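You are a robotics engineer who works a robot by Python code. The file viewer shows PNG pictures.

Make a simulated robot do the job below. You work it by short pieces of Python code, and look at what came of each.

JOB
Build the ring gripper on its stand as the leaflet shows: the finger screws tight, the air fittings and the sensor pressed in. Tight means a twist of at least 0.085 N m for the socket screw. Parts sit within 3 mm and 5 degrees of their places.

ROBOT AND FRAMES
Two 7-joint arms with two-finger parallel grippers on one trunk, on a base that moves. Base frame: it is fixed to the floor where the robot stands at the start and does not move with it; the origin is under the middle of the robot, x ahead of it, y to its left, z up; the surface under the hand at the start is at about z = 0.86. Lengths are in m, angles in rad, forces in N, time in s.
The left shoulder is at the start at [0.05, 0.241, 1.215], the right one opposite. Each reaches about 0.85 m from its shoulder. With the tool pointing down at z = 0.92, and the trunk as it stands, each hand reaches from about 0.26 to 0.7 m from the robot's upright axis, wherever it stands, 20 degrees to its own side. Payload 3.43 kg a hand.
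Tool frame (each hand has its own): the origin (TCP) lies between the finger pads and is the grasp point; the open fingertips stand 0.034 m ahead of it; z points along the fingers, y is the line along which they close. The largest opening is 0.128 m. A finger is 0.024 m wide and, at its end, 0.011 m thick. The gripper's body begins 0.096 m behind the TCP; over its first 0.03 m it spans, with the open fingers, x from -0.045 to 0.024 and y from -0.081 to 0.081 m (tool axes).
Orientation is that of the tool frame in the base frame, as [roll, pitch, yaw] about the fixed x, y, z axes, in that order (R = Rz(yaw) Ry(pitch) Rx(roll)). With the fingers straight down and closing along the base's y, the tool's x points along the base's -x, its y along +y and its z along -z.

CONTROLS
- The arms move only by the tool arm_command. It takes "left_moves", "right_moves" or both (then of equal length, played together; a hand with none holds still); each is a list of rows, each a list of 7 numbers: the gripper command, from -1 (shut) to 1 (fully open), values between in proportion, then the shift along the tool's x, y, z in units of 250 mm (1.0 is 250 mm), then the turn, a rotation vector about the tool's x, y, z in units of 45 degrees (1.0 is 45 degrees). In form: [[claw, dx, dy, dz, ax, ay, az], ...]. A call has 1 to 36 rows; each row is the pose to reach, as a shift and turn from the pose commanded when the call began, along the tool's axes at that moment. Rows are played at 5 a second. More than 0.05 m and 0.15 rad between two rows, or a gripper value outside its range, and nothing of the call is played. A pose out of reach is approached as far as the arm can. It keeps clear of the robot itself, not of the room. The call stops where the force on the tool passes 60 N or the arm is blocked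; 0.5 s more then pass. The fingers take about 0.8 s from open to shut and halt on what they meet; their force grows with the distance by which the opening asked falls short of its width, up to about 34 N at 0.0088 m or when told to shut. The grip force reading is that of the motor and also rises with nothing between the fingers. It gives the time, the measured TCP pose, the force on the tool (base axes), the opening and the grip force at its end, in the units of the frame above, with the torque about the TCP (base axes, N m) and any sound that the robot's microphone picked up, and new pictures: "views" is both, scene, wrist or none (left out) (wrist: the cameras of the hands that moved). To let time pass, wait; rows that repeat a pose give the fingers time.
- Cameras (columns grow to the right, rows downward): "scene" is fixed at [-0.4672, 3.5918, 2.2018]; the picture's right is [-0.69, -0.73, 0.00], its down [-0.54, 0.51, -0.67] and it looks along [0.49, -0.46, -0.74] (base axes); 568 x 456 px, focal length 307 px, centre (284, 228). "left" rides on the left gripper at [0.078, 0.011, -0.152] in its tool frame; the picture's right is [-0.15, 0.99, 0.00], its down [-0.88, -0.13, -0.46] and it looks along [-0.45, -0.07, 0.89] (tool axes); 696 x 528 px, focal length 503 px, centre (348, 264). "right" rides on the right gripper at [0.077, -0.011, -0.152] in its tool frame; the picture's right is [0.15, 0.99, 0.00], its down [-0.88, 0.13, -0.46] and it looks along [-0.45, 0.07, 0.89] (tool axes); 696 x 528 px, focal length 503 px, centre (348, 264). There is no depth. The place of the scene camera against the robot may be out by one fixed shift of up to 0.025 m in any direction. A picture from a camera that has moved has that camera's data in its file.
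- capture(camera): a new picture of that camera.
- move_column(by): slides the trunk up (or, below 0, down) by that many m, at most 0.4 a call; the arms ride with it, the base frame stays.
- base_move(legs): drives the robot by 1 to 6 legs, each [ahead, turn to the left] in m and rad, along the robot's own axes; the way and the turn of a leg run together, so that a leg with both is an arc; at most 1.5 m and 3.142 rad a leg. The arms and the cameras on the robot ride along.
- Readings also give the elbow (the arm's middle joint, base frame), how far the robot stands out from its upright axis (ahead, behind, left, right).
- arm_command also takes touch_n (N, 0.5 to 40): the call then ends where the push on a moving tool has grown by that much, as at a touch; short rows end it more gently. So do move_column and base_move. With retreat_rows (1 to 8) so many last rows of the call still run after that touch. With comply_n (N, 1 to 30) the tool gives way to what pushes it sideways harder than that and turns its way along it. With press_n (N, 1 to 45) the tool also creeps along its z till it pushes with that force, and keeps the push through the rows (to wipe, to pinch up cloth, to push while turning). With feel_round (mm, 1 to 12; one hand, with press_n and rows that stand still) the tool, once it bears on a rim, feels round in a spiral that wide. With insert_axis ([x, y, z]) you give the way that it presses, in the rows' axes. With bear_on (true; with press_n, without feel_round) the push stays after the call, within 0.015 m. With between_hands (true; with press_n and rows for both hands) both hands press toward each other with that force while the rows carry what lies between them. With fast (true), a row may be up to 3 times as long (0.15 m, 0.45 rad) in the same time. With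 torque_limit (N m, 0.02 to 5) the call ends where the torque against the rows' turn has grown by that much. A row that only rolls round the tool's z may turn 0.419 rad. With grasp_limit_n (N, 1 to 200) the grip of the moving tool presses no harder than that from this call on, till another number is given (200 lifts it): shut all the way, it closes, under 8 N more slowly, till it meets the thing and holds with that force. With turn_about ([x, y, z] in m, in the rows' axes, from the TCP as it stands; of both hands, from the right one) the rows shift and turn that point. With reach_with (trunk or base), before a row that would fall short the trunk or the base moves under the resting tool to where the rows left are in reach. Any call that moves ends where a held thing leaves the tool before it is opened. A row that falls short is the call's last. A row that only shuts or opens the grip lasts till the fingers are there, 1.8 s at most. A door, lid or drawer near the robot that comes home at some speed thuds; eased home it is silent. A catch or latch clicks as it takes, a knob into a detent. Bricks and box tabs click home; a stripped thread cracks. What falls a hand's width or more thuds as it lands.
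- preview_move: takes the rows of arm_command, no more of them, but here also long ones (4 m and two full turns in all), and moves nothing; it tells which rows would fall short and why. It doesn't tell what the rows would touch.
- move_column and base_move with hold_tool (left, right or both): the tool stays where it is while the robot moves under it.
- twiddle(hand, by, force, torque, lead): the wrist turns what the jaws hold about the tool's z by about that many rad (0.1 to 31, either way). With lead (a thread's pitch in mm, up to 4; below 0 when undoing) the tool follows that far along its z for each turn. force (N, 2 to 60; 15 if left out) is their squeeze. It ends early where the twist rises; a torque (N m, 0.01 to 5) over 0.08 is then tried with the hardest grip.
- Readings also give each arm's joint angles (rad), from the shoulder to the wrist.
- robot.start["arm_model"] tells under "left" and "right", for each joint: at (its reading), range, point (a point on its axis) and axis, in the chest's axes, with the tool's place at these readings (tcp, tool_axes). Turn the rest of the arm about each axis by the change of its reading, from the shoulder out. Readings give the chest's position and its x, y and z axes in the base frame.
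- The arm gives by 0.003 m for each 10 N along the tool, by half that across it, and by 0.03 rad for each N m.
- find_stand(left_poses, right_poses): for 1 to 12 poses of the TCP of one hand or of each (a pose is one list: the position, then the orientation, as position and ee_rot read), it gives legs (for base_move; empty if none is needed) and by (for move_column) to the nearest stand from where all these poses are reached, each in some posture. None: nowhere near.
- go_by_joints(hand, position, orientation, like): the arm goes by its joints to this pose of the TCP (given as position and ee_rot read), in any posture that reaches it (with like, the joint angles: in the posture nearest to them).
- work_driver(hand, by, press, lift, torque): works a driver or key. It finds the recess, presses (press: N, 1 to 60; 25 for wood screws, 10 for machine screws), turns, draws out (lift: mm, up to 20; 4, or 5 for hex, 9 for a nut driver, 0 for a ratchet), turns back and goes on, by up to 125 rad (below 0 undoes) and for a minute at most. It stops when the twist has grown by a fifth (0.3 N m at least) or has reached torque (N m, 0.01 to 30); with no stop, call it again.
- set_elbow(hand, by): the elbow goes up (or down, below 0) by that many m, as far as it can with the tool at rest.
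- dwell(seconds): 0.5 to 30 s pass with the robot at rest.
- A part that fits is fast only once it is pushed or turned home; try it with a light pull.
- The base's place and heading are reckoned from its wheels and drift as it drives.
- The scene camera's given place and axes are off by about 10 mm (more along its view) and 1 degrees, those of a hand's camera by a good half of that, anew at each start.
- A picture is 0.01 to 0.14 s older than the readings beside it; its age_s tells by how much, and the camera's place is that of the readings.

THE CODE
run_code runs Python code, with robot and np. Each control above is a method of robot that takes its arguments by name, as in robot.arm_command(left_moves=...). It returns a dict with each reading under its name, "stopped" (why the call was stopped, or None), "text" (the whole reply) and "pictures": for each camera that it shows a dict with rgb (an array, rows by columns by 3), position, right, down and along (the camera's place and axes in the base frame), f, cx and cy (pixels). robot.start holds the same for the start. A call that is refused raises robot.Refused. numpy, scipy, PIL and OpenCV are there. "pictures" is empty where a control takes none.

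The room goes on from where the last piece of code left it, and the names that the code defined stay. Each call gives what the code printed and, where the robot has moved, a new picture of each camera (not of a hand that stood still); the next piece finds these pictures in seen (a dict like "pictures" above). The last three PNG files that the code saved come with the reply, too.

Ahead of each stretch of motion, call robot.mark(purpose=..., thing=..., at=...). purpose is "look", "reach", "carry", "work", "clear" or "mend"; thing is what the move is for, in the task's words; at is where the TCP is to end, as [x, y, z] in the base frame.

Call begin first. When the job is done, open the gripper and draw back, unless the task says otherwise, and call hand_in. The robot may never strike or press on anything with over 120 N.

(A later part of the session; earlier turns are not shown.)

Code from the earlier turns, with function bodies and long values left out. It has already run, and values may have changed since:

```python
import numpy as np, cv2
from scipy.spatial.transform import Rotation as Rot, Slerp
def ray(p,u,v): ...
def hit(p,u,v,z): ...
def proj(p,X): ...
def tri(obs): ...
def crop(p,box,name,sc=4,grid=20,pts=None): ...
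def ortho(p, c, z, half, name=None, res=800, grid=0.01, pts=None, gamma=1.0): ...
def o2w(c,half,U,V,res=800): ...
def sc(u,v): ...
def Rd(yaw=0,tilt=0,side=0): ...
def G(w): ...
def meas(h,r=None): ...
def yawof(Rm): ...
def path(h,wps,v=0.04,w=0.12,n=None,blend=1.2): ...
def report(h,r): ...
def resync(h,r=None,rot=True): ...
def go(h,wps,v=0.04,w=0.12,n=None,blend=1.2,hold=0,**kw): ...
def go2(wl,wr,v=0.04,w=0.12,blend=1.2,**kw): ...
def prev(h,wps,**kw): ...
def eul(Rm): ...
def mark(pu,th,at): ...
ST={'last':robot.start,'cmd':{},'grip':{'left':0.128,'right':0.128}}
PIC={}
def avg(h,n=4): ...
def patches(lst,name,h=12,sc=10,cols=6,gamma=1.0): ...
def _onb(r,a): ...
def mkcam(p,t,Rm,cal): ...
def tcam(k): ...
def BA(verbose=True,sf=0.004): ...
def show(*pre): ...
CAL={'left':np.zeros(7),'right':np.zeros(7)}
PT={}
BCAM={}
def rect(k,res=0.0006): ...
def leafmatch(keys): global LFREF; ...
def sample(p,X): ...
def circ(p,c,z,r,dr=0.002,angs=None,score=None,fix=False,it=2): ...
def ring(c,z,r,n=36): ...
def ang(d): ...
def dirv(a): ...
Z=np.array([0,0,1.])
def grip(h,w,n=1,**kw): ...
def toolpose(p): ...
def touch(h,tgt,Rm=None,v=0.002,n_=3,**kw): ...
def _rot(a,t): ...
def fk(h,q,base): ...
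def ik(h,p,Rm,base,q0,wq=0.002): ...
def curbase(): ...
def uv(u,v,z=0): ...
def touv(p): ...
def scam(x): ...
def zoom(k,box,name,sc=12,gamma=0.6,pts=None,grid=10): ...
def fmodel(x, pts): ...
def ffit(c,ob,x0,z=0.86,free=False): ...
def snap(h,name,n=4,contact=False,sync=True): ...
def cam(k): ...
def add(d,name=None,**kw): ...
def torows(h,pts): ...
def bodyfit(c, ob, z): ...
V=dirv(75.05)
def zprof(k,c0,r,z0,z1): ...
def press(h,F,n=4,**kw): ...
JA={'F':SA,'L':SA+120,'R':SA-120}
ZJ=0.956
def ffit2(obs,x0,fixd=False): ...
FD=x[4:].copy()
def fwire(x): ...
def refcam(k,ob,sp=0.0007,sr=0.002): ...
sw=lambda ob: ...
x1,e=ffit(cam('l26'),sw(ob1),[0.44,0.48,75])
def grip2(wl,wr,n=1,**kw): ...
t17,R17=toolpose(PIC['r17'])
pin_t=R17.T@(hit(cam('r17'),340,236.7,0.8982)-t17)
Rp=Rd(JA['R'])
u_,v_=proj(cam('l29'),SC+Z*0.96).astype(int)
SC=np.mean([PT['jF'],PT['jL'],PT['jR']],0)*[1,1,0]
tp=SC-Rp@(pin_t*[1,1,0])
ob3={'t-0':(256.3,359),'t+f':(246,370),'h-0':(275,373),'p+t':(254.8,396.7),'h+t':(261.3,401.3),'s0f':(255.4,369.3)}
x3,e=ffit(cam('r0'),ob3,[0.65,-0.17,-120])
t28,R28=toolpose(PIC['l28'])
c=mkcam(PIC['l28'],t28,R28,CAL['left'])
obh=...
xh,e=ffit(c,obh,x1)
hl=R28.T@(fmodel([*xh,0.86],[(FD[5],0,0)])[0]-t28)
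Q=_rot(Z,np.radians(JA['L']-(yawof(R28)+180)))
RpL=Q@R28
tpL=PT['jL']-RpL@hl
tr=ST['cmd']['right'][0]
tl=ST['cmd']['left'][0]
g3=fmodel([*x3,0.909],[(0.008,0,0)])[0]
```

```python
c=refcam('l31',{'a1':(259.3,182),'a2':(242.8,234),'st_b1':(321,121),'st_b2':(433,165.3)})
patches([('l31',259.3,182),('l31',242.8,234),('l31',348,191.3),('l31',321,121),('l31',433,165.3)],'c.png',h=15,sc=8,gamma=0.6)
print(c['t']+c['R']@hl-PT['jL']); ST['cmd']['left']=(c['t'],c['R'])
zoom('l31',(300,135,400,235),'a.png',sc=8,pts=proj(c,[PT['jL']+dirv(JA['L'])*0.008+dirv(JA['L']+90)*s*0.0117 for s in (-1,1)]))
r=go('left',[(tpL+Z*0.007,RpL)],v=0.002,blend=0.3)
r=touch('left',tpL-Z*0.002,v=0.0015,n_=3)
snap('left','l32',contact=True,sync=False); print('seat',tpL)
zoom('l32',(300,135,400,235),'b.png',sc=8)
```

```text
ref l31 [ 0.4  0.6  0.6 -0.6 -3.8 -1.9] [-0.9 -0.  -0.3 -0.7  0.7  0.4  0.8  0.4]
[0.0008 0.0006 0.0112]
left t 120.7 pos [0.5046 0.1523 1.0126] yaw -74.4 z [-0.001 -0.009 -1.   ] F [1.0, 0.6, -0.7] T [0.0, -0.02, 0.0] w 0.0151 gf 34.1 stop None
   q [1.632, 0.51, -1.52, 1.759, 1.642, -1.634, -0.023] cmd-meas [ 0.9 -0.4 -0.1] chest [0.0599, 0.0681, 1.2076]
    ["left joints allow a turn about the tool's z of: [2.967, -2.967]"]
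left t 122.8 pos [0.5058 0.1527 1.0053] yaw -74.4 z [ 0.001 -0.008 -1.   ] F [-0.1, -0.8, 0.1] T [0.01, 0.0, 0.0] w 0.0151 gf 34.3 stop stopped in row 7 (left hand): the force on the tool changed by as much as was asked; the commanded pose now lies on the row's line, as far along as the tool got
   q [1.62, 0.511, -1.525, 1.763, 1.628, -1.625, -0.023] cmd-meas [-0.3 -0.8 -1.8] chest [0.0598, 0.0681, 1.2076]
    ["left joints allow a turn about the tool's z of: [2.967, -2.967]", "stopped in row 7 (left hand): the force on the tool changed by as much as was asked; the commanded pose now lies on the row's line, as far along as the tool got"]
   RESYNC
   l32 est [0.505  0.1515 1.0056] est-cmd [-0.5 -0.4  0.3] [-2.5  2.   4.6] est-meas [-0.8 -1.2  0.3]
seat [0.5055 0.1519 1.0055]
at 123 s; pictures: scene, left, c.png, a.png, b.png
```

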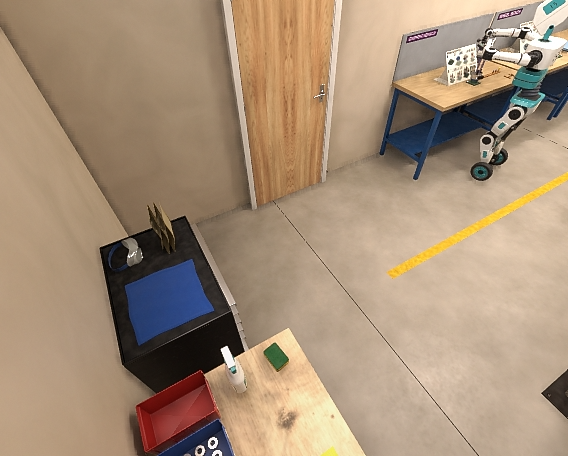

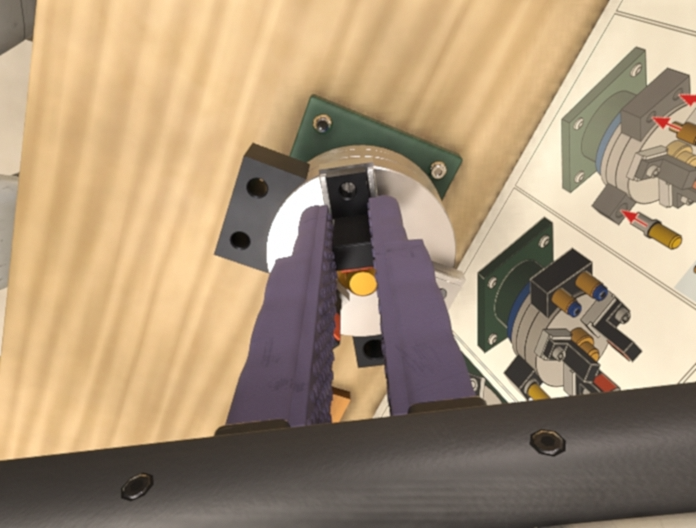

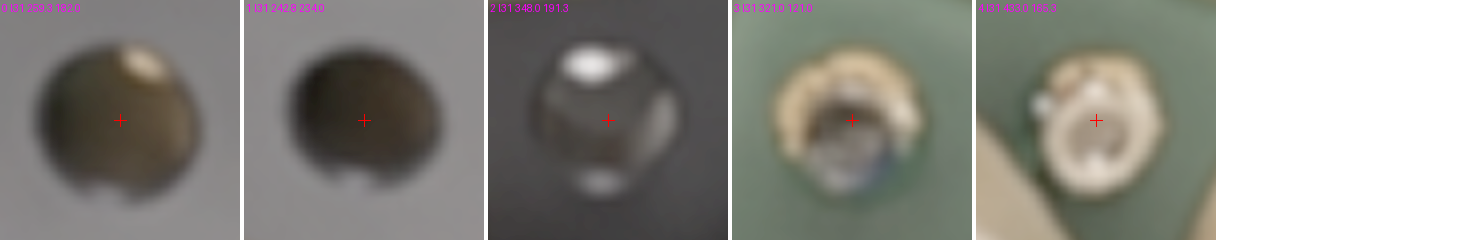

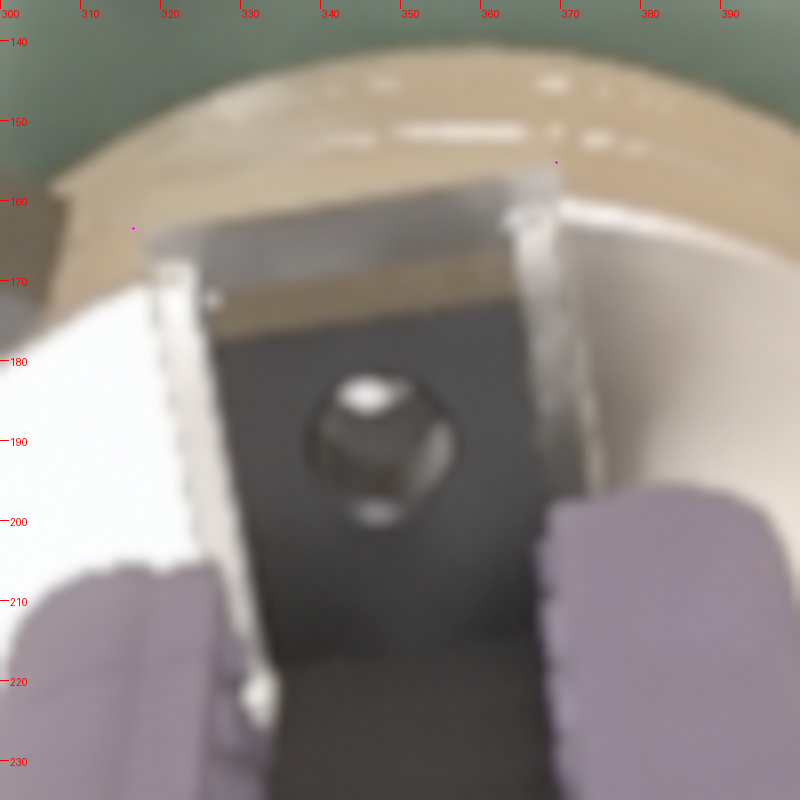

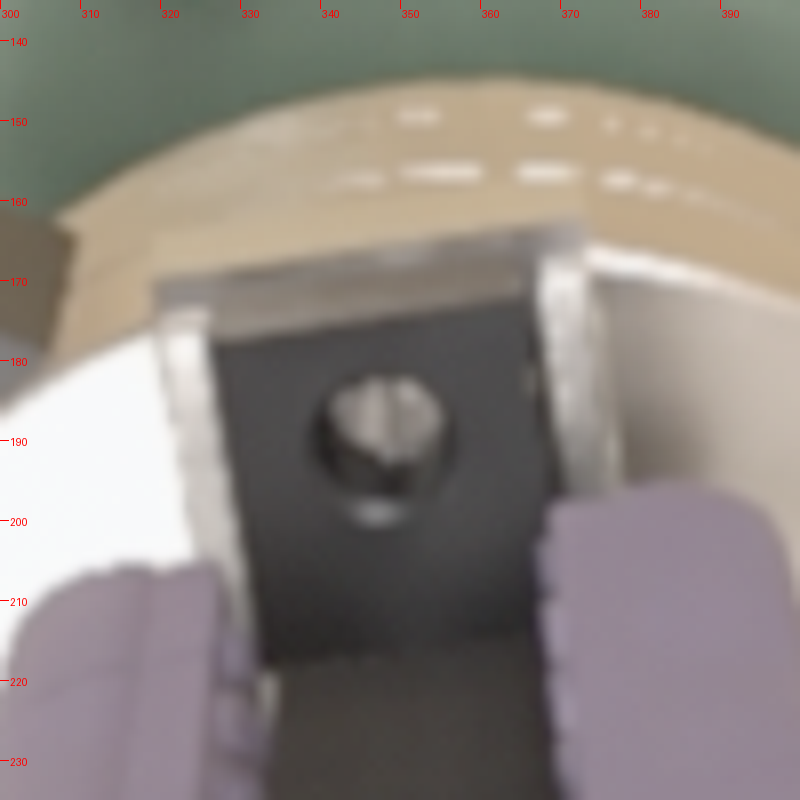

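```python
ob3={'h-0':(332,147.7),'h+0':(360.7,149.7),'t-f':(325.5,201.3),'t+f':(353,204.8),'p-t':(327.7,186),'p+t':(358.8,189.5)}
x3b,e=ffit(cam('r20'),ob3,x3); print(x3b,e)
zoom('r20',(310,135,380,220),'a.png',sc=10,pts=proj(cam('r20'),fwire([*x3b,0.86])))
assert np.linalg.norm(x3b[:2]-x3[:2])<0.002 and abs(x3b[2]-x3[2])<5 and np.abs(e).max()<2
g3=fmodel([*x3b,0.909],[(0.008,0,0)])[0]
OBSP=(SC+dirv(100)*0.145+Z*0.985,Rd(-80,45))
mark('clear','second finger',OBSP[0])
r=grip('left',0.023)
tl=ST['cmd']['left'][0]
mark('reach','third finger',g3)
r=go2([(tl+Z*0.035+dirv(105)*0.01,None,None,0.015),(tl+Z*0.035+dirv(105)*0.06,Rd(-77,20),0.05),(*OBSP,0.128)],[(g3,Rd(x3b[2]),0.032)],v=0.035)
snap('right','r21'); snap('left','l33')
r=grip('right',0,2); snap('right','r22',sync=False)
zoom('r22',(290,150,400,290),'b.png',sc=7,pts=proj(cam('r22'),fwire([*x3b,0.86])))
```

```text
[   0.6495   -0.1697 -127.8751] [ 0.5 -0.3 -1.   1.2  0.7 -0.4 -0.  -0.6  0.4 -0.1 -0.5  0.1]
Traceback (most recent call last):
  File "code56", line 5, in <module>
    assert np.linalg.norm(x3b[:2]-x3[:2])<0.002 and abs(x3b[2]-x3[2])<5 and np.abs(e).max()<2
           ^^^^^^^^^^^^^^^^^^^^^^^^^^^^^^^^^^^^^^^^^^^^^^^^^^^^^^^^^^^^^^^^^^^^^^^^^^^^^^^^^^
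AssertionError
at 123 s; pictures: a.png
```

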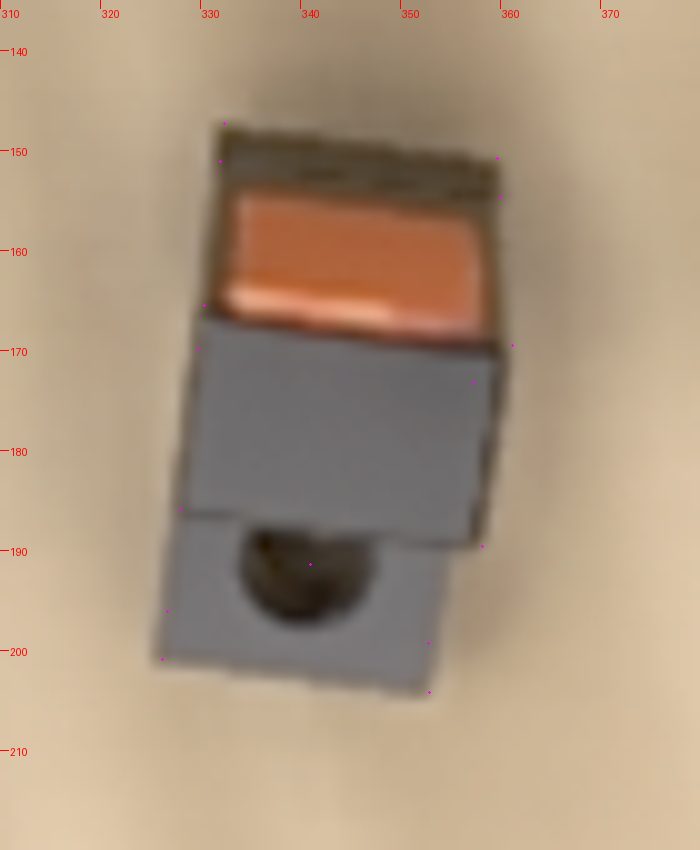

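```python
g3=fmodel([*x3b,0.909],[(0.008,0,0)])[0]
OBSP=(SC+dirv(100)*0.145+Z*0.985,Rd(-80,45))
mark('clear','second finger',OBSP[0])
r=grip('left',0.023)
tl=ST['cmd']['left'][0]
mark('reach','third finger',g3)
r=go2([(tl+Z*0.035+dirv(105)*0.01,None,None,0.015),(tl+Z*0.035+dirv(105)*0.06,Rd(-77,20),0.05),(*OBSP,0.128)],[(g3,Rd(x3b[2]),0.032)],v=0.035)
snap('right','r21'); snap('left','l33')
r=grip('right',0,2); snap('right','r22',sync=False)
zoom('r22',(290,150,400,290),'b.png',sc=7,pts=proj(cam('r22'),fwire([*x3b,0.86])))
```

```text
left t 123.6 pos [0.5058 0.1527 1.0052] yaw -74.4 z [ 0.001 -0.008 -1.   ] F [-0.1, -1.0, 0.5] T [0.01, -0.01, -0.01] w 0.0229 gf 0.0 stop None
   q [1.62, 0.511, -1.525, 1.763, 1.628, -1.625, -0.021] cmd-meas [-0.3 -0.8  0.1] chest [0.0599, 0.0681, 1.2076]
    ["left joints allow a turn about the tool's z of: [2.967, -2.967]"]
left t 126.5 pos [0.4866 0.2696 0.9857] yaw -79.6 z [ 0.127 -0.696 -0.707] F [0.4, 0.3, -0.2] T [-0.05, 0.0, -0.01] w 0.1281 gf 0.1 stop None
   q [1.15, 1.333, -1.278, 1.983, 2.047, -0.958, -0.944] cmd-meas [ 0.8 -0.6 -0.7] chest [0.0599, 0.0681, 1.2076]
    ["left joints allow a turn about the tool's z of: [2.094, -4.014]", "right joints allow a turn about the tool's z of: [3.316, -2.618]"]
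right t 126.5 pos [ 0.6453 -0.1777  0.909 ] yaw -128.3 z [ 0.005  0.001 -1.   ] F [-0.3, -0.3, 0.3] T [0.0, 0.01, -0.01] w 0.032 gf 0.1 stop None
   q [1.504, 0.515, -1.665, 1.094, -1.566, 1.426, -0.347] cmd-meas [-0.7  1.7  0. ] chest [0.0599, 0.0681, 1.2076]
    ["left joints allow a turn about the tool's z of: [2.094, -4.014]", "right joints allow a turn about the tool's z of: [3.316, -2.618]"]
   r21 est [ 0.6443 -0.1765  0.9092] est-cmd [-0.3 -0.4  0.2] [ 0.2 -2.8 -4. ] est-meas [-1.   1.2  0.2]
   l33 est [0.4867 0.2691 0.9852] est-cmd [-0.7  0.   0.2] [-0.5  0.7  3.7] est-meas [ 0.1 -0.5 -0.5]
right t 127.4 pos [ 0.6452 -0.1777  0.909 ] yaw -128.3 z [ 0.005  0.001 -1.   ] F [0.1, 0.4, 0.3] T [0.0, 0.03, 0.03] w 0.015 gf 34.3 stop None
   q [1.504, 0.515, -1.665, 1.094, -1.566, 1.426, -0.347] cmd-meas [-0.9  1.2  0.2] chest [0.0599, 0.068, 1.2076]
    ["right joints allow a turn about the tool's z of: [3.316, -2.618]"]
   r22 est [ 0.6441 -0.1766  0.9092] est-cmd [-0.2 -0.1  0. ] [ 0.  -1.  -1.3] est-meas [-1.1  1.1  0.2]
at 127 s; pictures: scene, right, left, b.png
```

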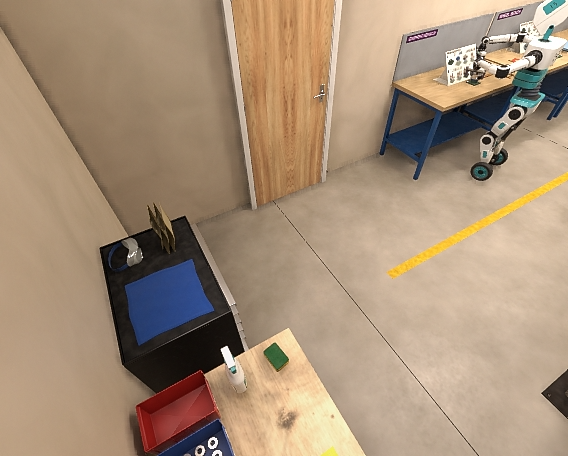

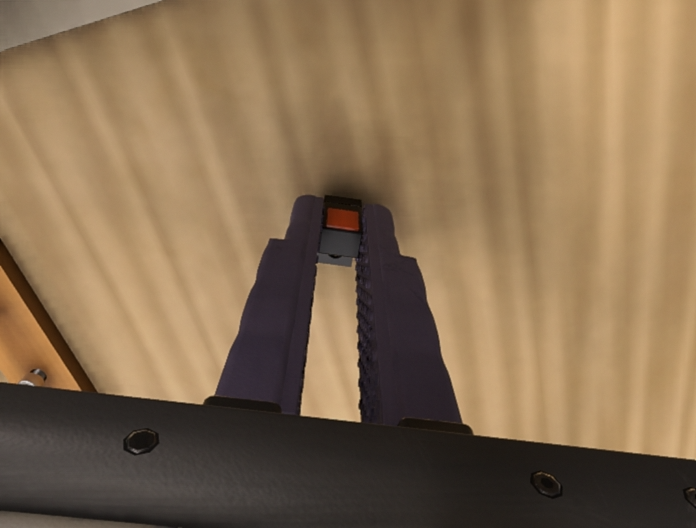

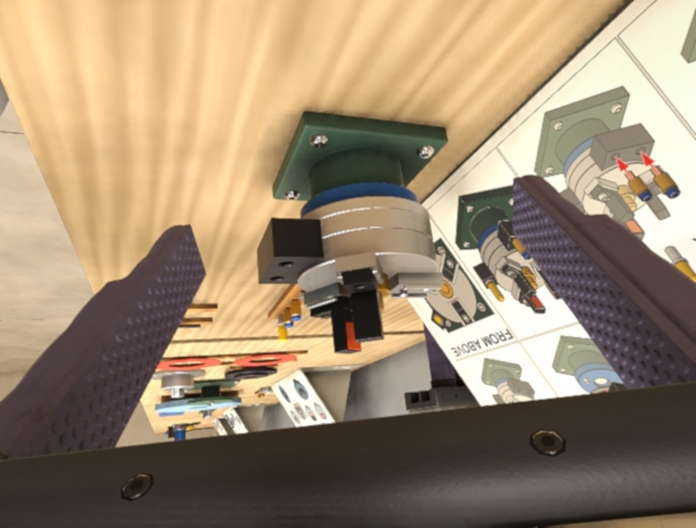

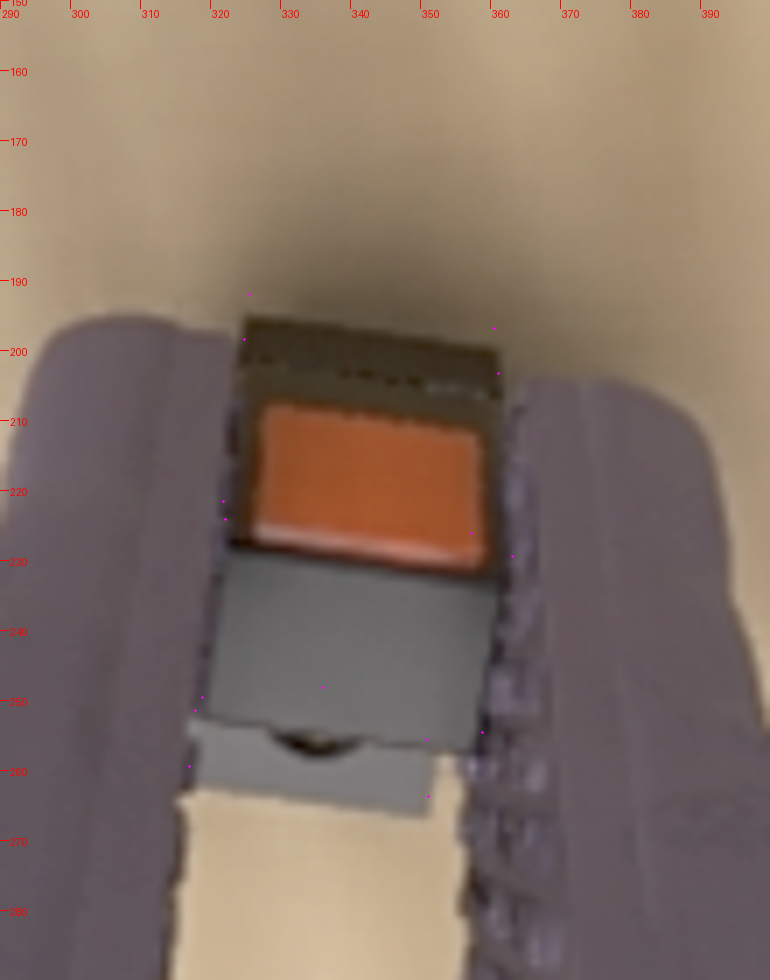

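```python
t22,R22=toolpose(PIC['r22']); c=cam('r22')
obh={'h-0':(324.7,194.7),'h+0':(361.3,199.7),'t+f':(351.5,266.7),'p-t':(318.8,252.7),'p+t':(358.8,258),'h-t':(322,228.5)}
xh,e=ffit(c,obh,x3b); print(xh,e,yawof(R22))
hr=R22.T@(fmodel([*xh,0.86],[(FD[5],0,0)])[0]-t22); print('hole in tool',hr); hr[1]*=0.5
RpF=_rot(Z,np.radians(JA['F']-yawof(R22)))@Rot.from_matrix(np.array([R22,Rd(yawof(R22))])).mean().as_matrix(); jF=PT['jF']*[1,1,0]+Z*ZJ; tpF=jF-RpF@hr; print(tpF)
wps=[(t22+Z*0.03,None,None,0.012),(uv(0.53,-0.02,1.02),Rd(-85)),(tpF+Z*0.06,RpF),(tpF+Z*0.011,None,None,0.016)]
r=prev('right',wps)
if 'every row' in r['text']:
    mark('carry','third finger',tpF)
    r=go('right',wps,v=0.035)
    snap('right','r23'); snap('left','l34')
    zoom('l34',(280,230,480,370),'a.png',sc=6,gamma=0.8)
```

```text
[   0.6487   -0.1708 -127.5167] [ 0.8  0.6 -0.9  0.1 -0.1 -0.2  0.1  0.4  0.  -0.1  0.  -0.7] -128.17745297020176
hole in tool [-0.0146  0.0002  0.0492]
[0.5371 0.1195 1.0052]
25 every row is in reach
right t 132.9 pos [0.5357 0.1203 1.017 ] yaw -15.0 z [ 0.003  0.003 -1.   ] F [0.6, 0.7, -0.7] T [0.0, 0.0, -0.01] w 0.015 gf 33.6 stop None
   q [1.66, -0.023, -1.546, 1.218, -1.496, 1.618, -1.662] cmd-meas [ 1.4 -0.8 -0.8] chest [0.0599, 0.0681, 1.208]
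    ["right joints allow a turn about the tool's z of: [4.712, -1.222]"]
   r23 est [0.5362 0.1198 1.0165] est-cmd [-0.9  0.3  0.3] [ 0.4 -3.  -2.7] est-meas [ 0.5 -0.5 -0.5]
   l34 est [0.487  0.2686 0.9851] est-cmd [ 0.3 -0.5 -0.1] [0.7 0.8 1.7] est-meas [-0.6 -0.2  0.2]
at 133 s; pictures: scene, right, a.png
```

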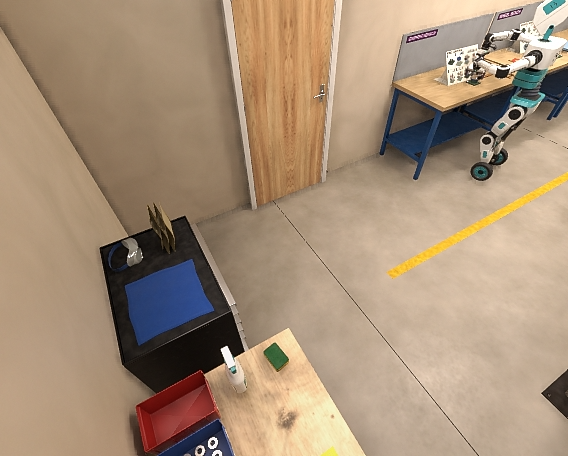

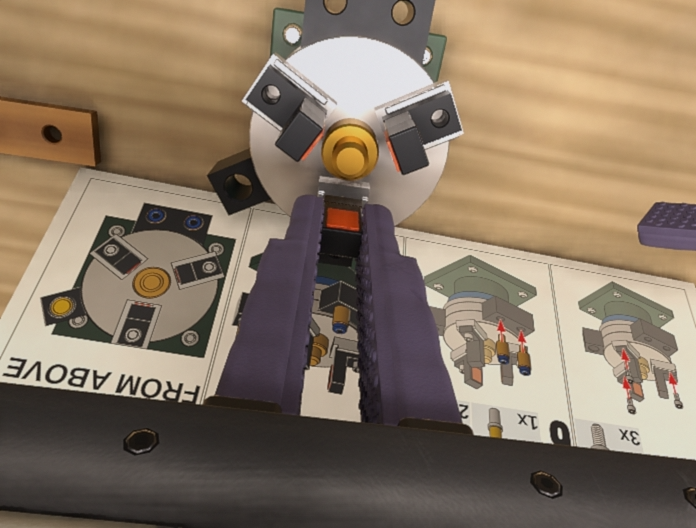

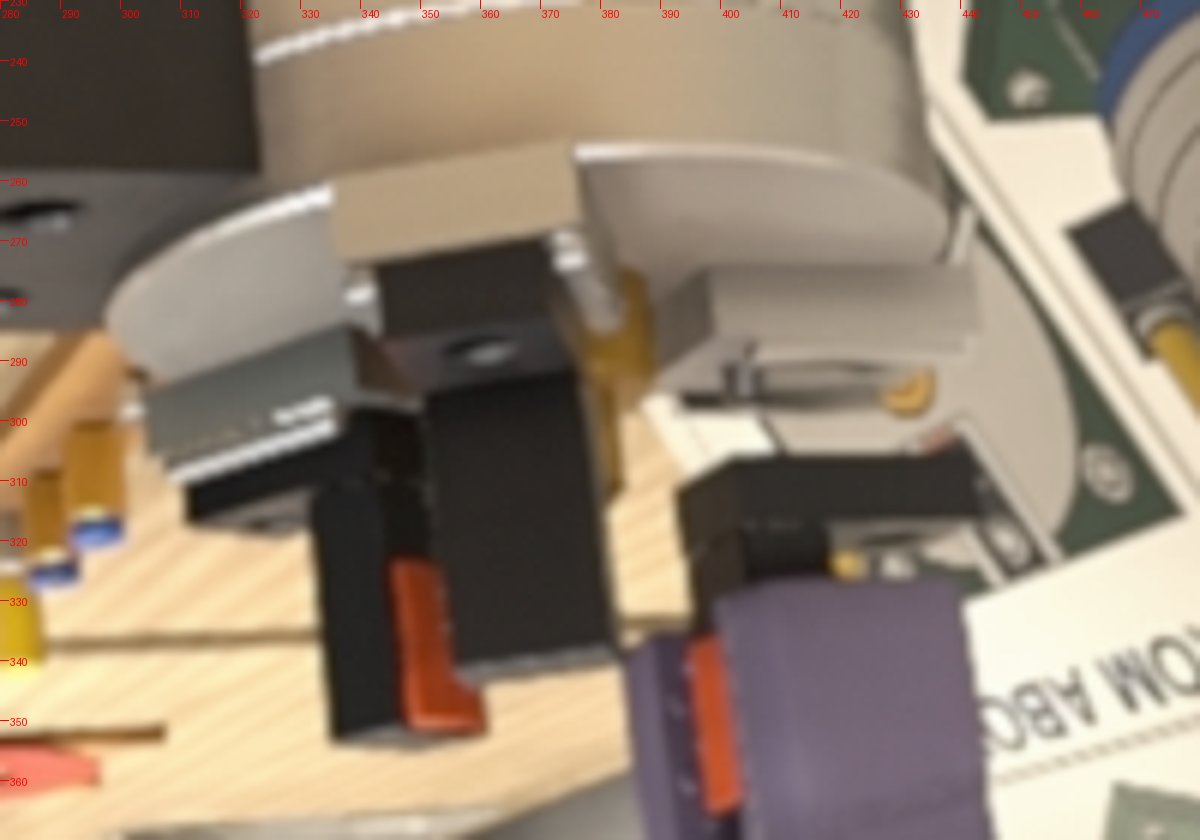

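```python
PT['fR']=PT['jR']*[1,1,0]+Z*0.964; PT['fL']=PT['jL']*[1,1,0]+Z*0.964; PT['fF']=PT['jF']*[1,1,0]+Z*0.964
o_={'a1':(403.7,12.5),'sh':(237.7,187),'fR':(271,94.7),'fL':(440,118.8),'st_b0':(293,33.3)}
c=refcam('r23',o_); patches([('r23',*v) for v in o_.values()],'c.png',h=17,sc=7,gamma=0.6)
d=c['t']+c['R']@hr-jF; print(d); ST['cmd']['right']=(c['t'],c['R'])
assert np.linalg.norm(d[:2])<0.003
r=go('right',[(tpF+Z*0.007,RpF)],v=0.002,blend=0.3)
r=touch('right',tpF-Z*0.002,v=0.0015,n_=3)
snap('right','r24',contact=True,sync=False); snap('left','l35'); print('seat',tpF)
zoom('l35',(280,230,480,370),'a.png',sc=6,gamma=0.8)
```

```text
ref r23 [ 0.2 -0.   1.  -0.5 -5.1  2. ] [-0.3 -0.7  0.1  0.6 -0.5 -1.3  0.6  0.3  0.   1.8]
[-0.0003  0.0003  0.0124]
right t 133.8 pos [0.5356 0.1196 1.0102] yaw -14.5 z [-0.005  0.002 -1.   ] F [0.0, 0.3, -0.7] T [-0.01, -0.01, 0.0] w 0.015 gf 34.1 stop None
   q [1.649, -0.024, -1.552, 1.208, -1.497, 1.614, -1.676] cmd-meas [ 1.5 -0.1  2. ] chest [0.0599, 0.0681, 1.208]
    ["right joints allow a turn about the tool's z of: [4.712, -1.222]"]
right t 135.7 pos [0.5379 0.1198 1.0048] yaw -14.5 z [-0.005  0.002 -1.   ] F [0.4, 1.0, 1.1] T [-0.05, 0.02, 0.01] w 0.015 gf 34.5 stop stopped in row 7 (right hand): the force on the tool changed by as much as was asked; the commanded pose now lies on the row's line, as far along as the tool got
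   q [1.641, -0.026, -1.559, 1.208, -1.504, 1.604, -1.676] cmd-meas [-0.8 -0.3 -1.6] chest [0.0598, 0.068, 1.2079]
    ["right joints allow a turn about the tool's z of: [4.712, -1.222]", "stopped in row 7 (right hand): the force on the tool changed by as much as was asked; the commanded pose now lies on the row's line, as far along as the tool got"]
   RESYNC
   r24 est [0.5375 0.1194 1.0053] est-cmd [ 0.4 -0.2  0.5] [-0.1  2.7  2. ] est-meas [-0.4 -0.4  0.5]
   l35 est [0.4871 0.2684 0.9851] est-cmd [ 0.1 -0.2 -0. ] [0.2 0.3 0.5] est-meas [-0.4 -0.3  0.2]
seat [0.5371 0.1195 1.0052]
at 136 s; pictures: scene, right, c.png, a.png
```

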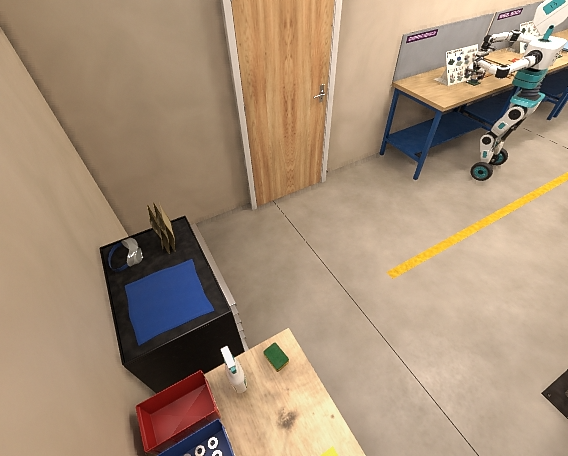

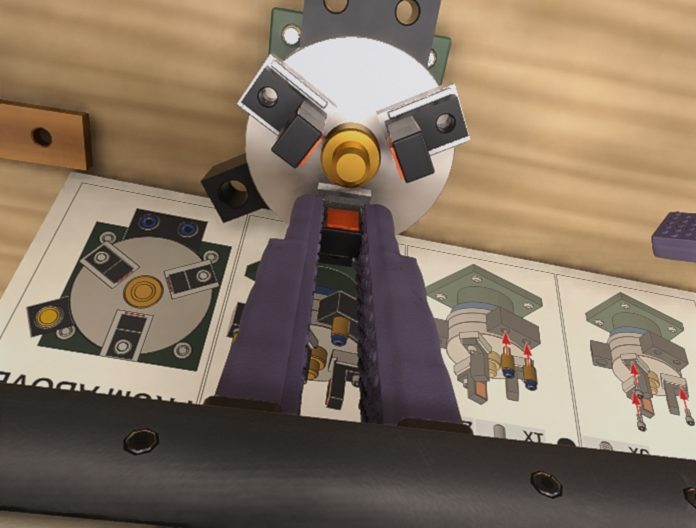

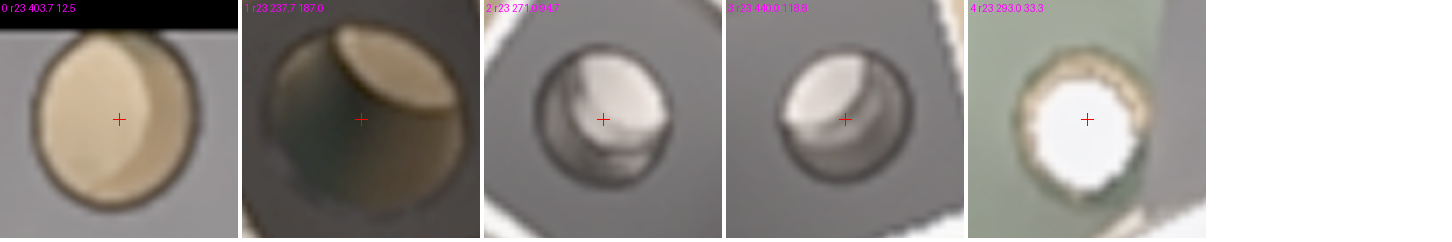

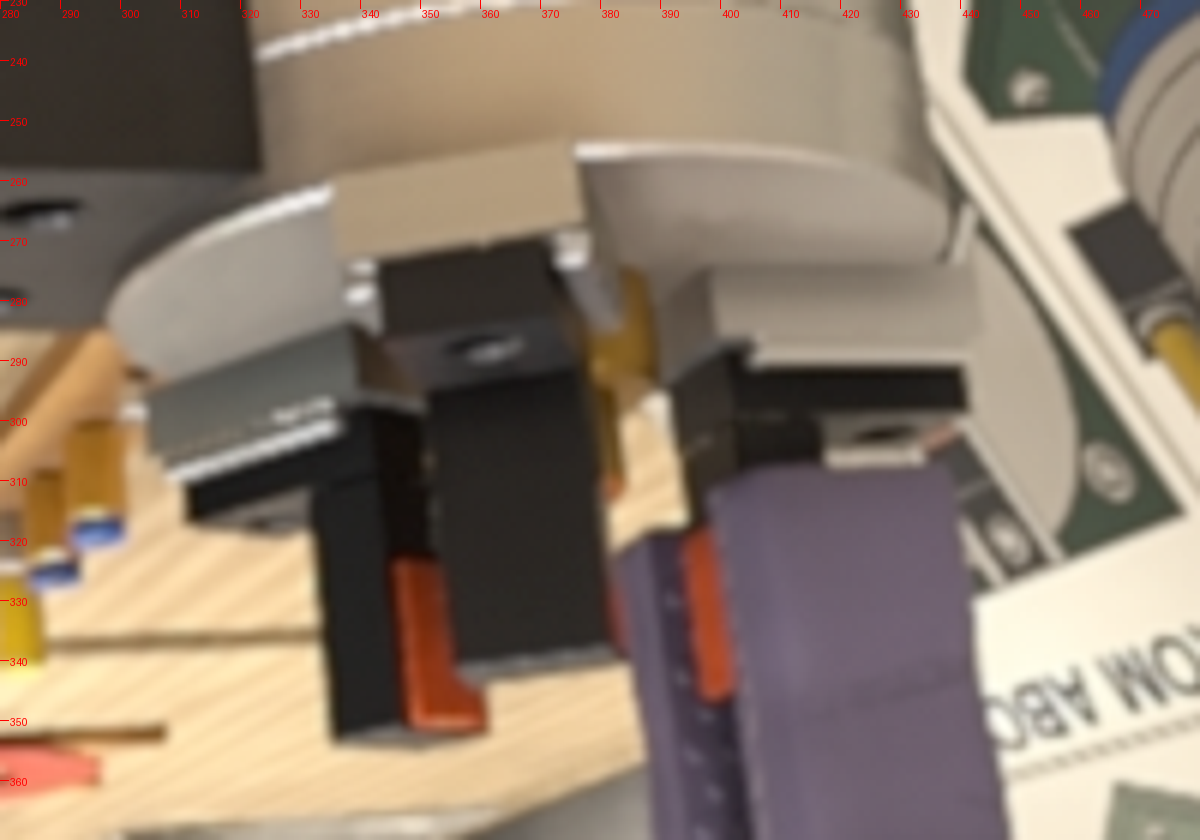

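```python
mark('clear','third finger',tpF+Z*0.05)
r=grip('right',0.022)
t=ST['cmd']['right'][0]
Rs=Rd(JA['F']); so=np.array([0.0035,0,0]); gs=PT['sc1']*[1,1,0]-Rs@so+Z*0.9055
mark('reach','first screw',gs)
r=go('right',[(t+Z*0.05,None,None,0.02),(gs+Z*0.12+V*0.06,Rs),(gs+Z*0.018,None,None,0.025)],v=0.04)
snap('right','r25')
u_,v_=proj(cam('r25'),PT['sc1']); print(u_,v_)
def head(k,X,r_=0.0042):
    c=cam(k); o=circ(c,X,X[2],r_,0.0016,score=(0,-0.5,-1),it=3); print('   head',o,((o[0]-X[:2])*1e3).round(1)); return np.r_[o[0],X[2]]
hs=head('r25',PT['sc1'])
zoom('r25',(300,165,390,245),'a.png',sc=9,gamma=1,pts=proj(cam('r25'),ring(hs,hs[2],0.0042,16)))
```

```text
right t 136.5 pos [0.5379 0.1198 1.0048] yaw -14.5 z [-0.005  0.002 -1.   ] F [0.2, -0.1, -0.2] T [-0.02, -0.03, 0.0] w 0.0219 gf 0.0 stop None
   q [1.641, -0.026, -1.559, 1.208, -1.504, 1.604, -1.676] cmd-meas [-0.8 -0.3  0. ] chest [0.0599, 0.0681, 1.208]
    ["right joints allow a turn about the tool's z of: [4.712, -1.222]"]
right t 139.6 pos [ 0.4969 -0.093   0.9242] yaw -14.6 z [-0.007  0.    -1.   ] F [0.6, 0.8, 0.1] T [0.0, 0.01, -0.03] w 0.0219 gf 0.1 stop None
   q [1.484, 0.665, -1.616, 1.82, -1.655, 1.494, -1.752] cmd-meas [ 1.7 -0.6 -0.7] chest [0.0599, 0.068, 1.208]
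    ["right joints allow a turn about the tool's z of: [4.712, -1.222]"]
   r25 est [ 0.4977 -0.094   0.924 ] est-cmd [-0.9 -0.4  0.5] [-0.1  4.4  1.3] est-meas [ 0.8 -1.  -0.2]
342.9526109703957 210.5369249328744
   head (array([ 0.495 , -0.0927]), 0.00487, 5e-05) [-0.2  0. ]
at 140 s; pictures: scene, right, a.png
```

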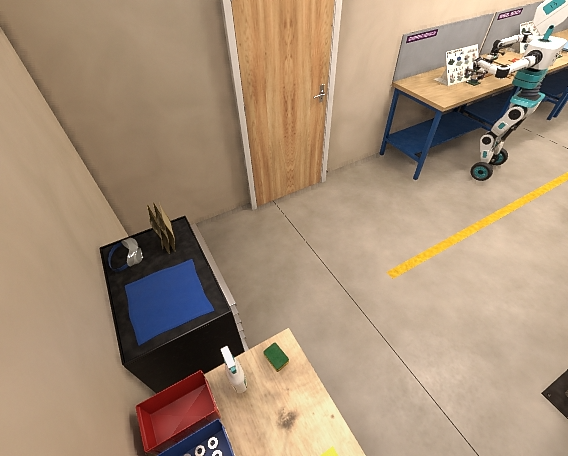

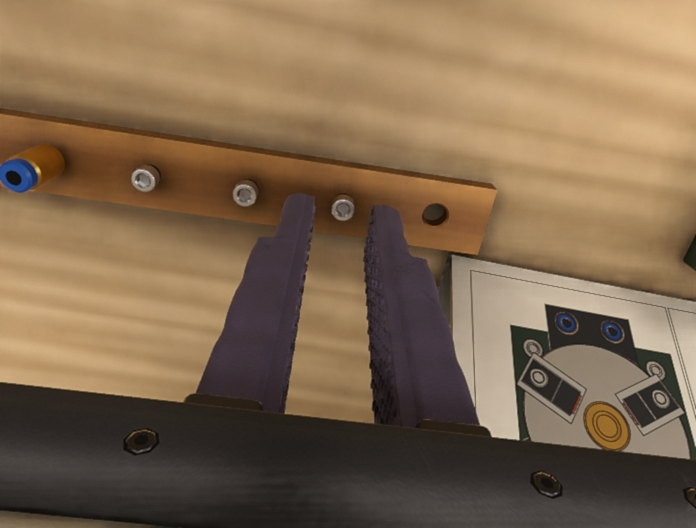

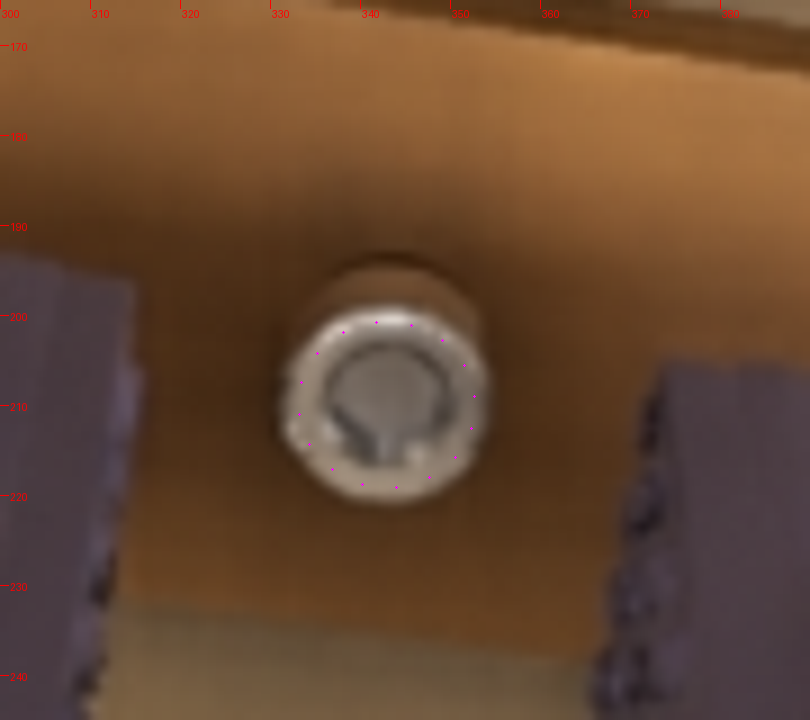

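```python
def pick_screw(hs,Rs,so,nm):
    gs=hs*[1,1,0]-Rs@so+Z*0.905
    go('right',[(gs,Rs,0.022)],v=0.008)
    r=grip('right',0,2,grasp_limit_n=22); p=snap('right',nm,sync=False)
    t,Rm=toolpose(p); c=cam(nm); y=yawof(Rm)
    o=circ(c,hs,hs[2],0.0049,0.0012,score=(0,-0.5,-1),it=3,angs=[y+a for a in list(range(-50,51,5))+list(range(130,231,5))],fix=True)
    st=Rm.T@(np.r_[o[0],hs[2]]-t); print('head in tool',st,o)
    return st,t,Rm,r
st,t,Rm,r=pick_screw(hs,Rs,so,'r26')
zoom('r26',(300,180,390,260),'a.png',sc=9,gamma=0.8,pts=proj(cam('r26'),ring(t+Rm@st,hs[2],0.0049,16)))
def carry_screw(st,t,j,Rp,nr,nl):
    tip=st*[1,0.5,1]+[0,0,0.018]; tp=PT[j]*[1,1,0]+Z*ZJ-Rp@tip; print('rest at',tp)
    mark('carry','screw',tp)
    r=go('right',[(t+Z*0.018,None,None,0.008),(t+Z*0.12+V*0.05,None),(tp+Z*0.055,Rp),(tp+Z*0.012,None,None,0.014)],v=0.035)
    snap('right',nr); snap('left',nl); return tip,tp
if 0.008<r['right_gripper_width']<0.0105 and 0.002<st[0]<0.006:
    tip,tp=carry_screw(st,ST['cmd']['right'][0],'jF',Rs,'r27','l36')
    zoom('l36',(280,230,480,370),'b.png',sc=6,gamma=0.8)
```

```text
right t 140.9 pos [ 0.4985 -0.0933  0.9056] yaw -14.6 z [-0.007  0.    -1.   ] F [0.7, 0.3, 0.8] T [-0.02, -0.01, 0.02] w 0.0219 gf 0.2 stop None
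   q [1.452, 0.658, -1.634, 1.805, -1.688, 1.464, -1.754] cmd-meas [-0.1 -0.3 -0.6] chest [0.0599, 0.0681, 1.208]
    ["right joints allow a turn about the tool's z of: [4.712, -1.222]"]
right t 142.1 pos [ 0.4986 -0.0933  0.9055] yaw -14.6 z [-0.007  0.    -1.   ] F [0.2, 0.4, 0.7] T [0.02, -0.01, 0.0] w 0.0086 gf 22.4 stop None
   q [1.452, 0.658, -1.634, 1.805, -1.688, 1.464, -1.754] cmd-meas [-0.2 -0.3 -0.5] chest [0.0599, 0.0681, 1.208]
    ["right joints allow a turn about the tool's z of: [4.712, -1.222]"]
   r26 est [ 0.4982 -0.094   0.9051] est-cmd [-0.1 -0.4  0.1] [0.1 4.1 1. ] est-meas [-0.4 -0.7 -0.4]
head in tool [0.0033 0.     0.0274] (array([ 0.495 , -0.0931]), 0.0049, 0.0001)
rest at [0.5544 0.1151 1.0014]
right t 145.6 pos [0.5559 0.1153 1.0129] yaw -14.6 z [-0.007  0.    -1.   ] F [-0.3, 0.0, -0.3] T [0.0, -0.02, -0.02] w 0.0086 gf 22.7 stop None
   q [1.646, -0.045, -1.541, 1.115, -1.51, 1.63, -1.749] cmd-meas [-1.5 -0.2  0.5] chest [0.0599, 0.0681, 1.2075]
    ["right joints allow a turn about the tool's z of: [4.712, -1.222]"]
   r27 est [0.5555 0.1147 1.013 ] est-cmd [ 1.1 -0.4 -0.4] [-0.7  4.6  1.4] est-meas [-0.4 -0.6  0.1]
   l36 est [0.4872 0.2683 0.985 ] est-cmd [ 0.1 -0.1 -0. ] [0.1 0.1 0.2] est-meas [-0.4 -0.4  0.1]
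at 146 s; pictures: scene, right, a.png, b.png
```

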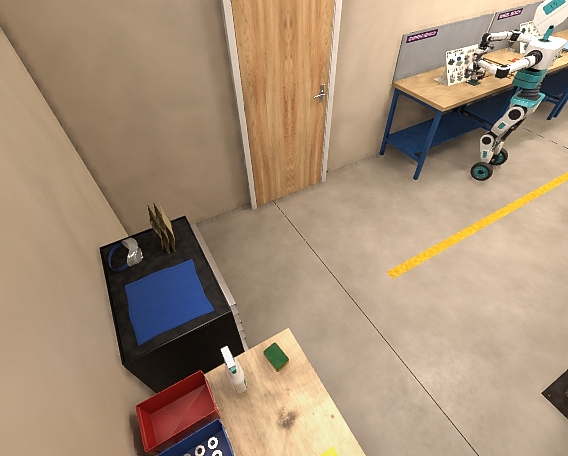

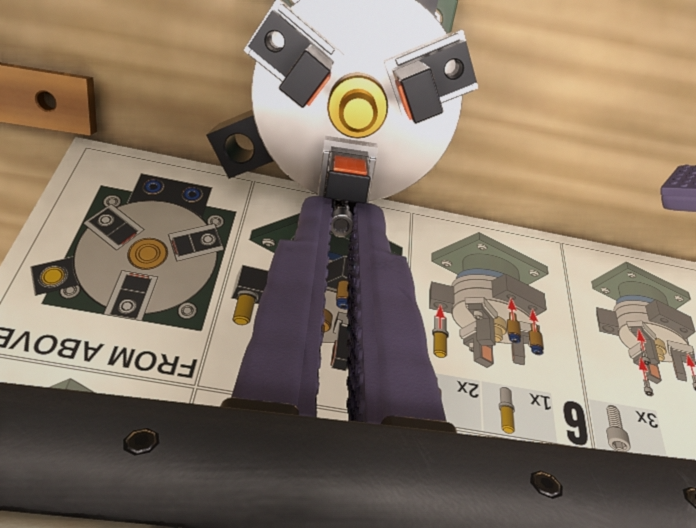

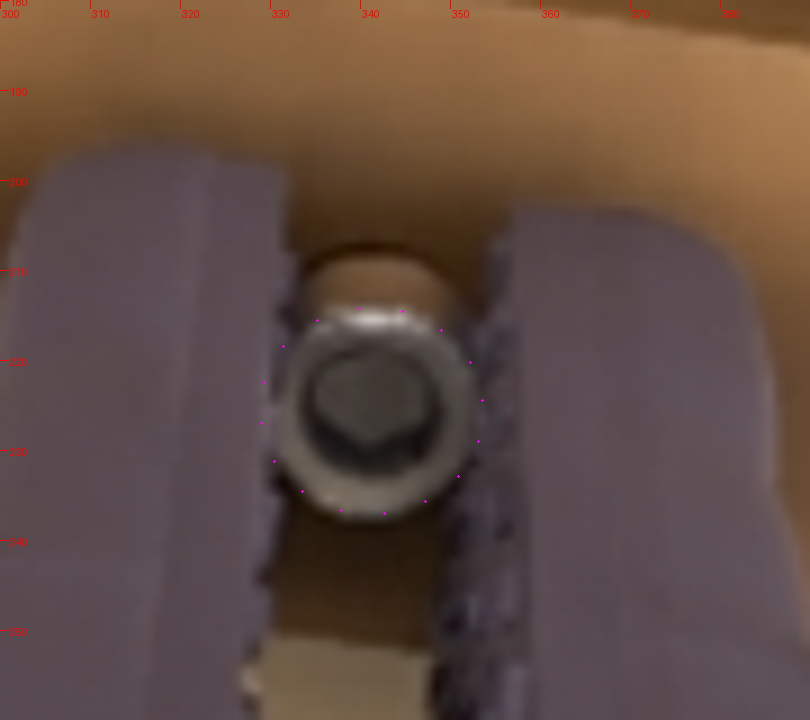

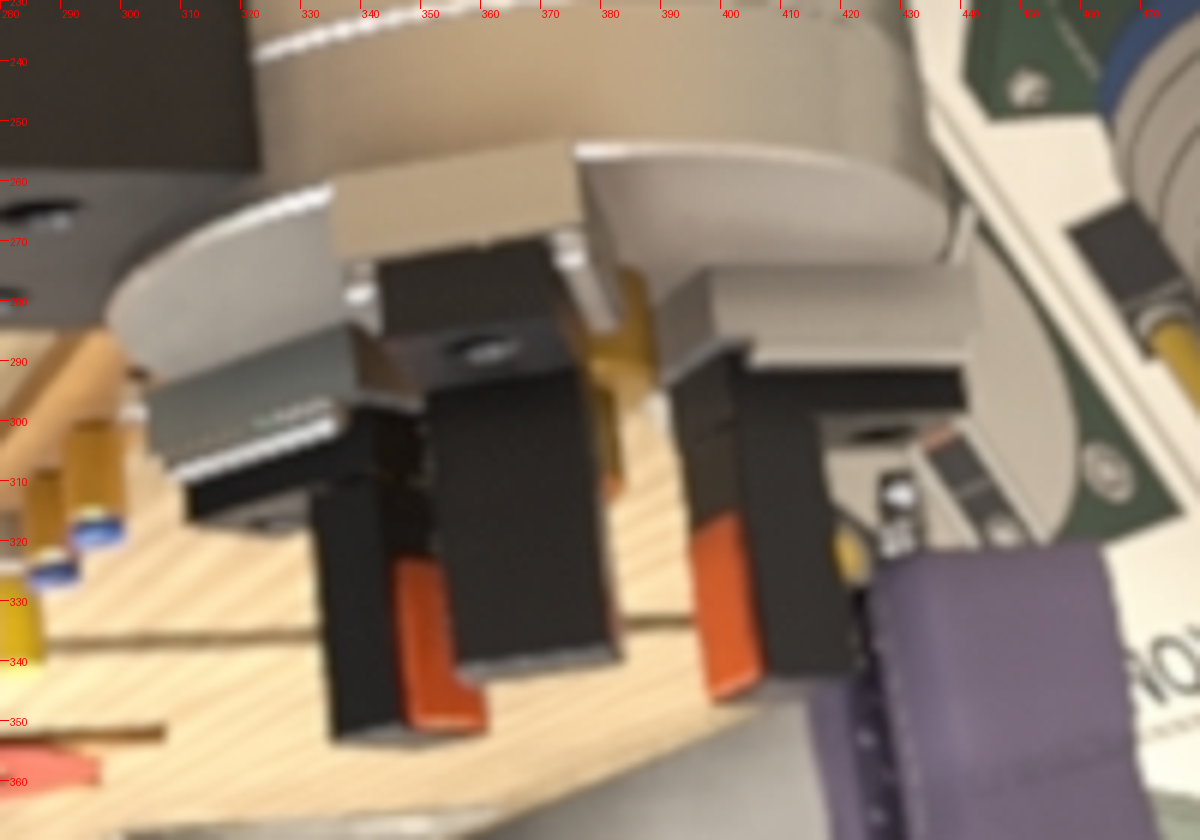

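```python
def drop_screw(k,o_,tip,tp,j,Rp,nr,nl):
    c=refcam(k,o_); patches([(k,*v) for v in o_.values()],'c.png',h=17,sc=7,gamma=0.6)
    d=c['t']+c['R']@tip-PT[j]; print('off',d); assert np.linalg.norm(d[:2])<0.003
    ST['cmd']['right']=(c['t'],Rp); tq=c['t']-d*[1,1,0]; tq[2]=tp[2]
    r=go('right',[(tq+Z*0.0095,Rp)],v=0.002,blend=0.3)
    snap('left',nl+'a')
    r=touch('right',tq-Z*0.0025,v=0.0015,n_=2.5)
    snap('right',nr,contact=True,sync=False); snap('left',nl); print('rest',tq)
    return r
r=drop_screw('r27',{'sh':(238.7,148.5),'fR':(274.7,41),'fL':(453.7,68.7)},tip,tp,'jF',Rs,'r28','l37')
zoom('l37a',(380,270,480,350),'a.png',sc=8,gamma=0.8);zoom('l37',(380,270,480,350),'b.png',sc=8,gamma=0.8)
```

```text
ref r27 [ 0.5  0.1  1.1  0.4 -0.  -0.6] [ 0.3  0.4 -0.6 -0.7  0.4  0.6]
off [ 0.0014 -0.0004  0.0132]
right t 146.4 pos [0.5549 0.1156 1.0098] yaw -14.6 z [-0.007  0.    -1.   ] F [0.5, -0.6, -0.1] T [0.0, 0.0, 0.0] w 0.0086 gf 22.8 stop None
   q [1.641, -0.042, -1.545, 1.124, -1.511, 1.625, -1.742] cmd-meas [-0.3 -0.4  1.1] chest [0.0599, 0.068, 1.2075]
    ["right joints allow a turn about the tool's z of: [4.712, -1.222]"]
   l37a est [0.4872 0.2683 0.985 ] est-cmd [ 0. -0. -0.] [0.  0.  0.1] est-meas [-0.4 -0.4  0.1]
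right t 148.8 pos [0.5539 0.1147 1.0005] yaw -14.6 z [-0.006 -0.    -1.   ] F [0.9, 0.1, 1.1] T [0.0, -0.04, -0.04] w 0.0087 gf 22.4 stop stopped in row 9 (right hand): the force on the tool changed by as much as was asked; the commanded pose now lies on the row's line, as far along as the tool got
   q [1.625, -0.04, -1.555, 1.129, -1.522, 1.609, -1.74] cmd-meas [ 0.7  0.5 -1.6] chest [0.0599, 0.0681, 1.2074]
    ["right joints allow a turn about the tool's z of: [4.712, -1.222]", "stopped in row 9 (right hand): the force on the tool changed by as much as was asked; the commanded pose now lies on the row's line, as far along as the tool got"]
   RESYNC
   r28 est [0.5535 0.1145 1.0004] est-cmd [-1.1 -0.6 -0.1] [-0.3  5.8  1.5] est-meas [-0.4 -0.2 -0.1]
   l37 est [0.4872 0.2683 0.985 ] est-cmd [-0. -0. -0.] [-0.   0.1  0. ] est-meas [-0.3 -0.4  0.1]
rest [0.5546 0.1152 1.0014]
at 149 s; pictures: scene, right, c.png, a.png, b.png
```

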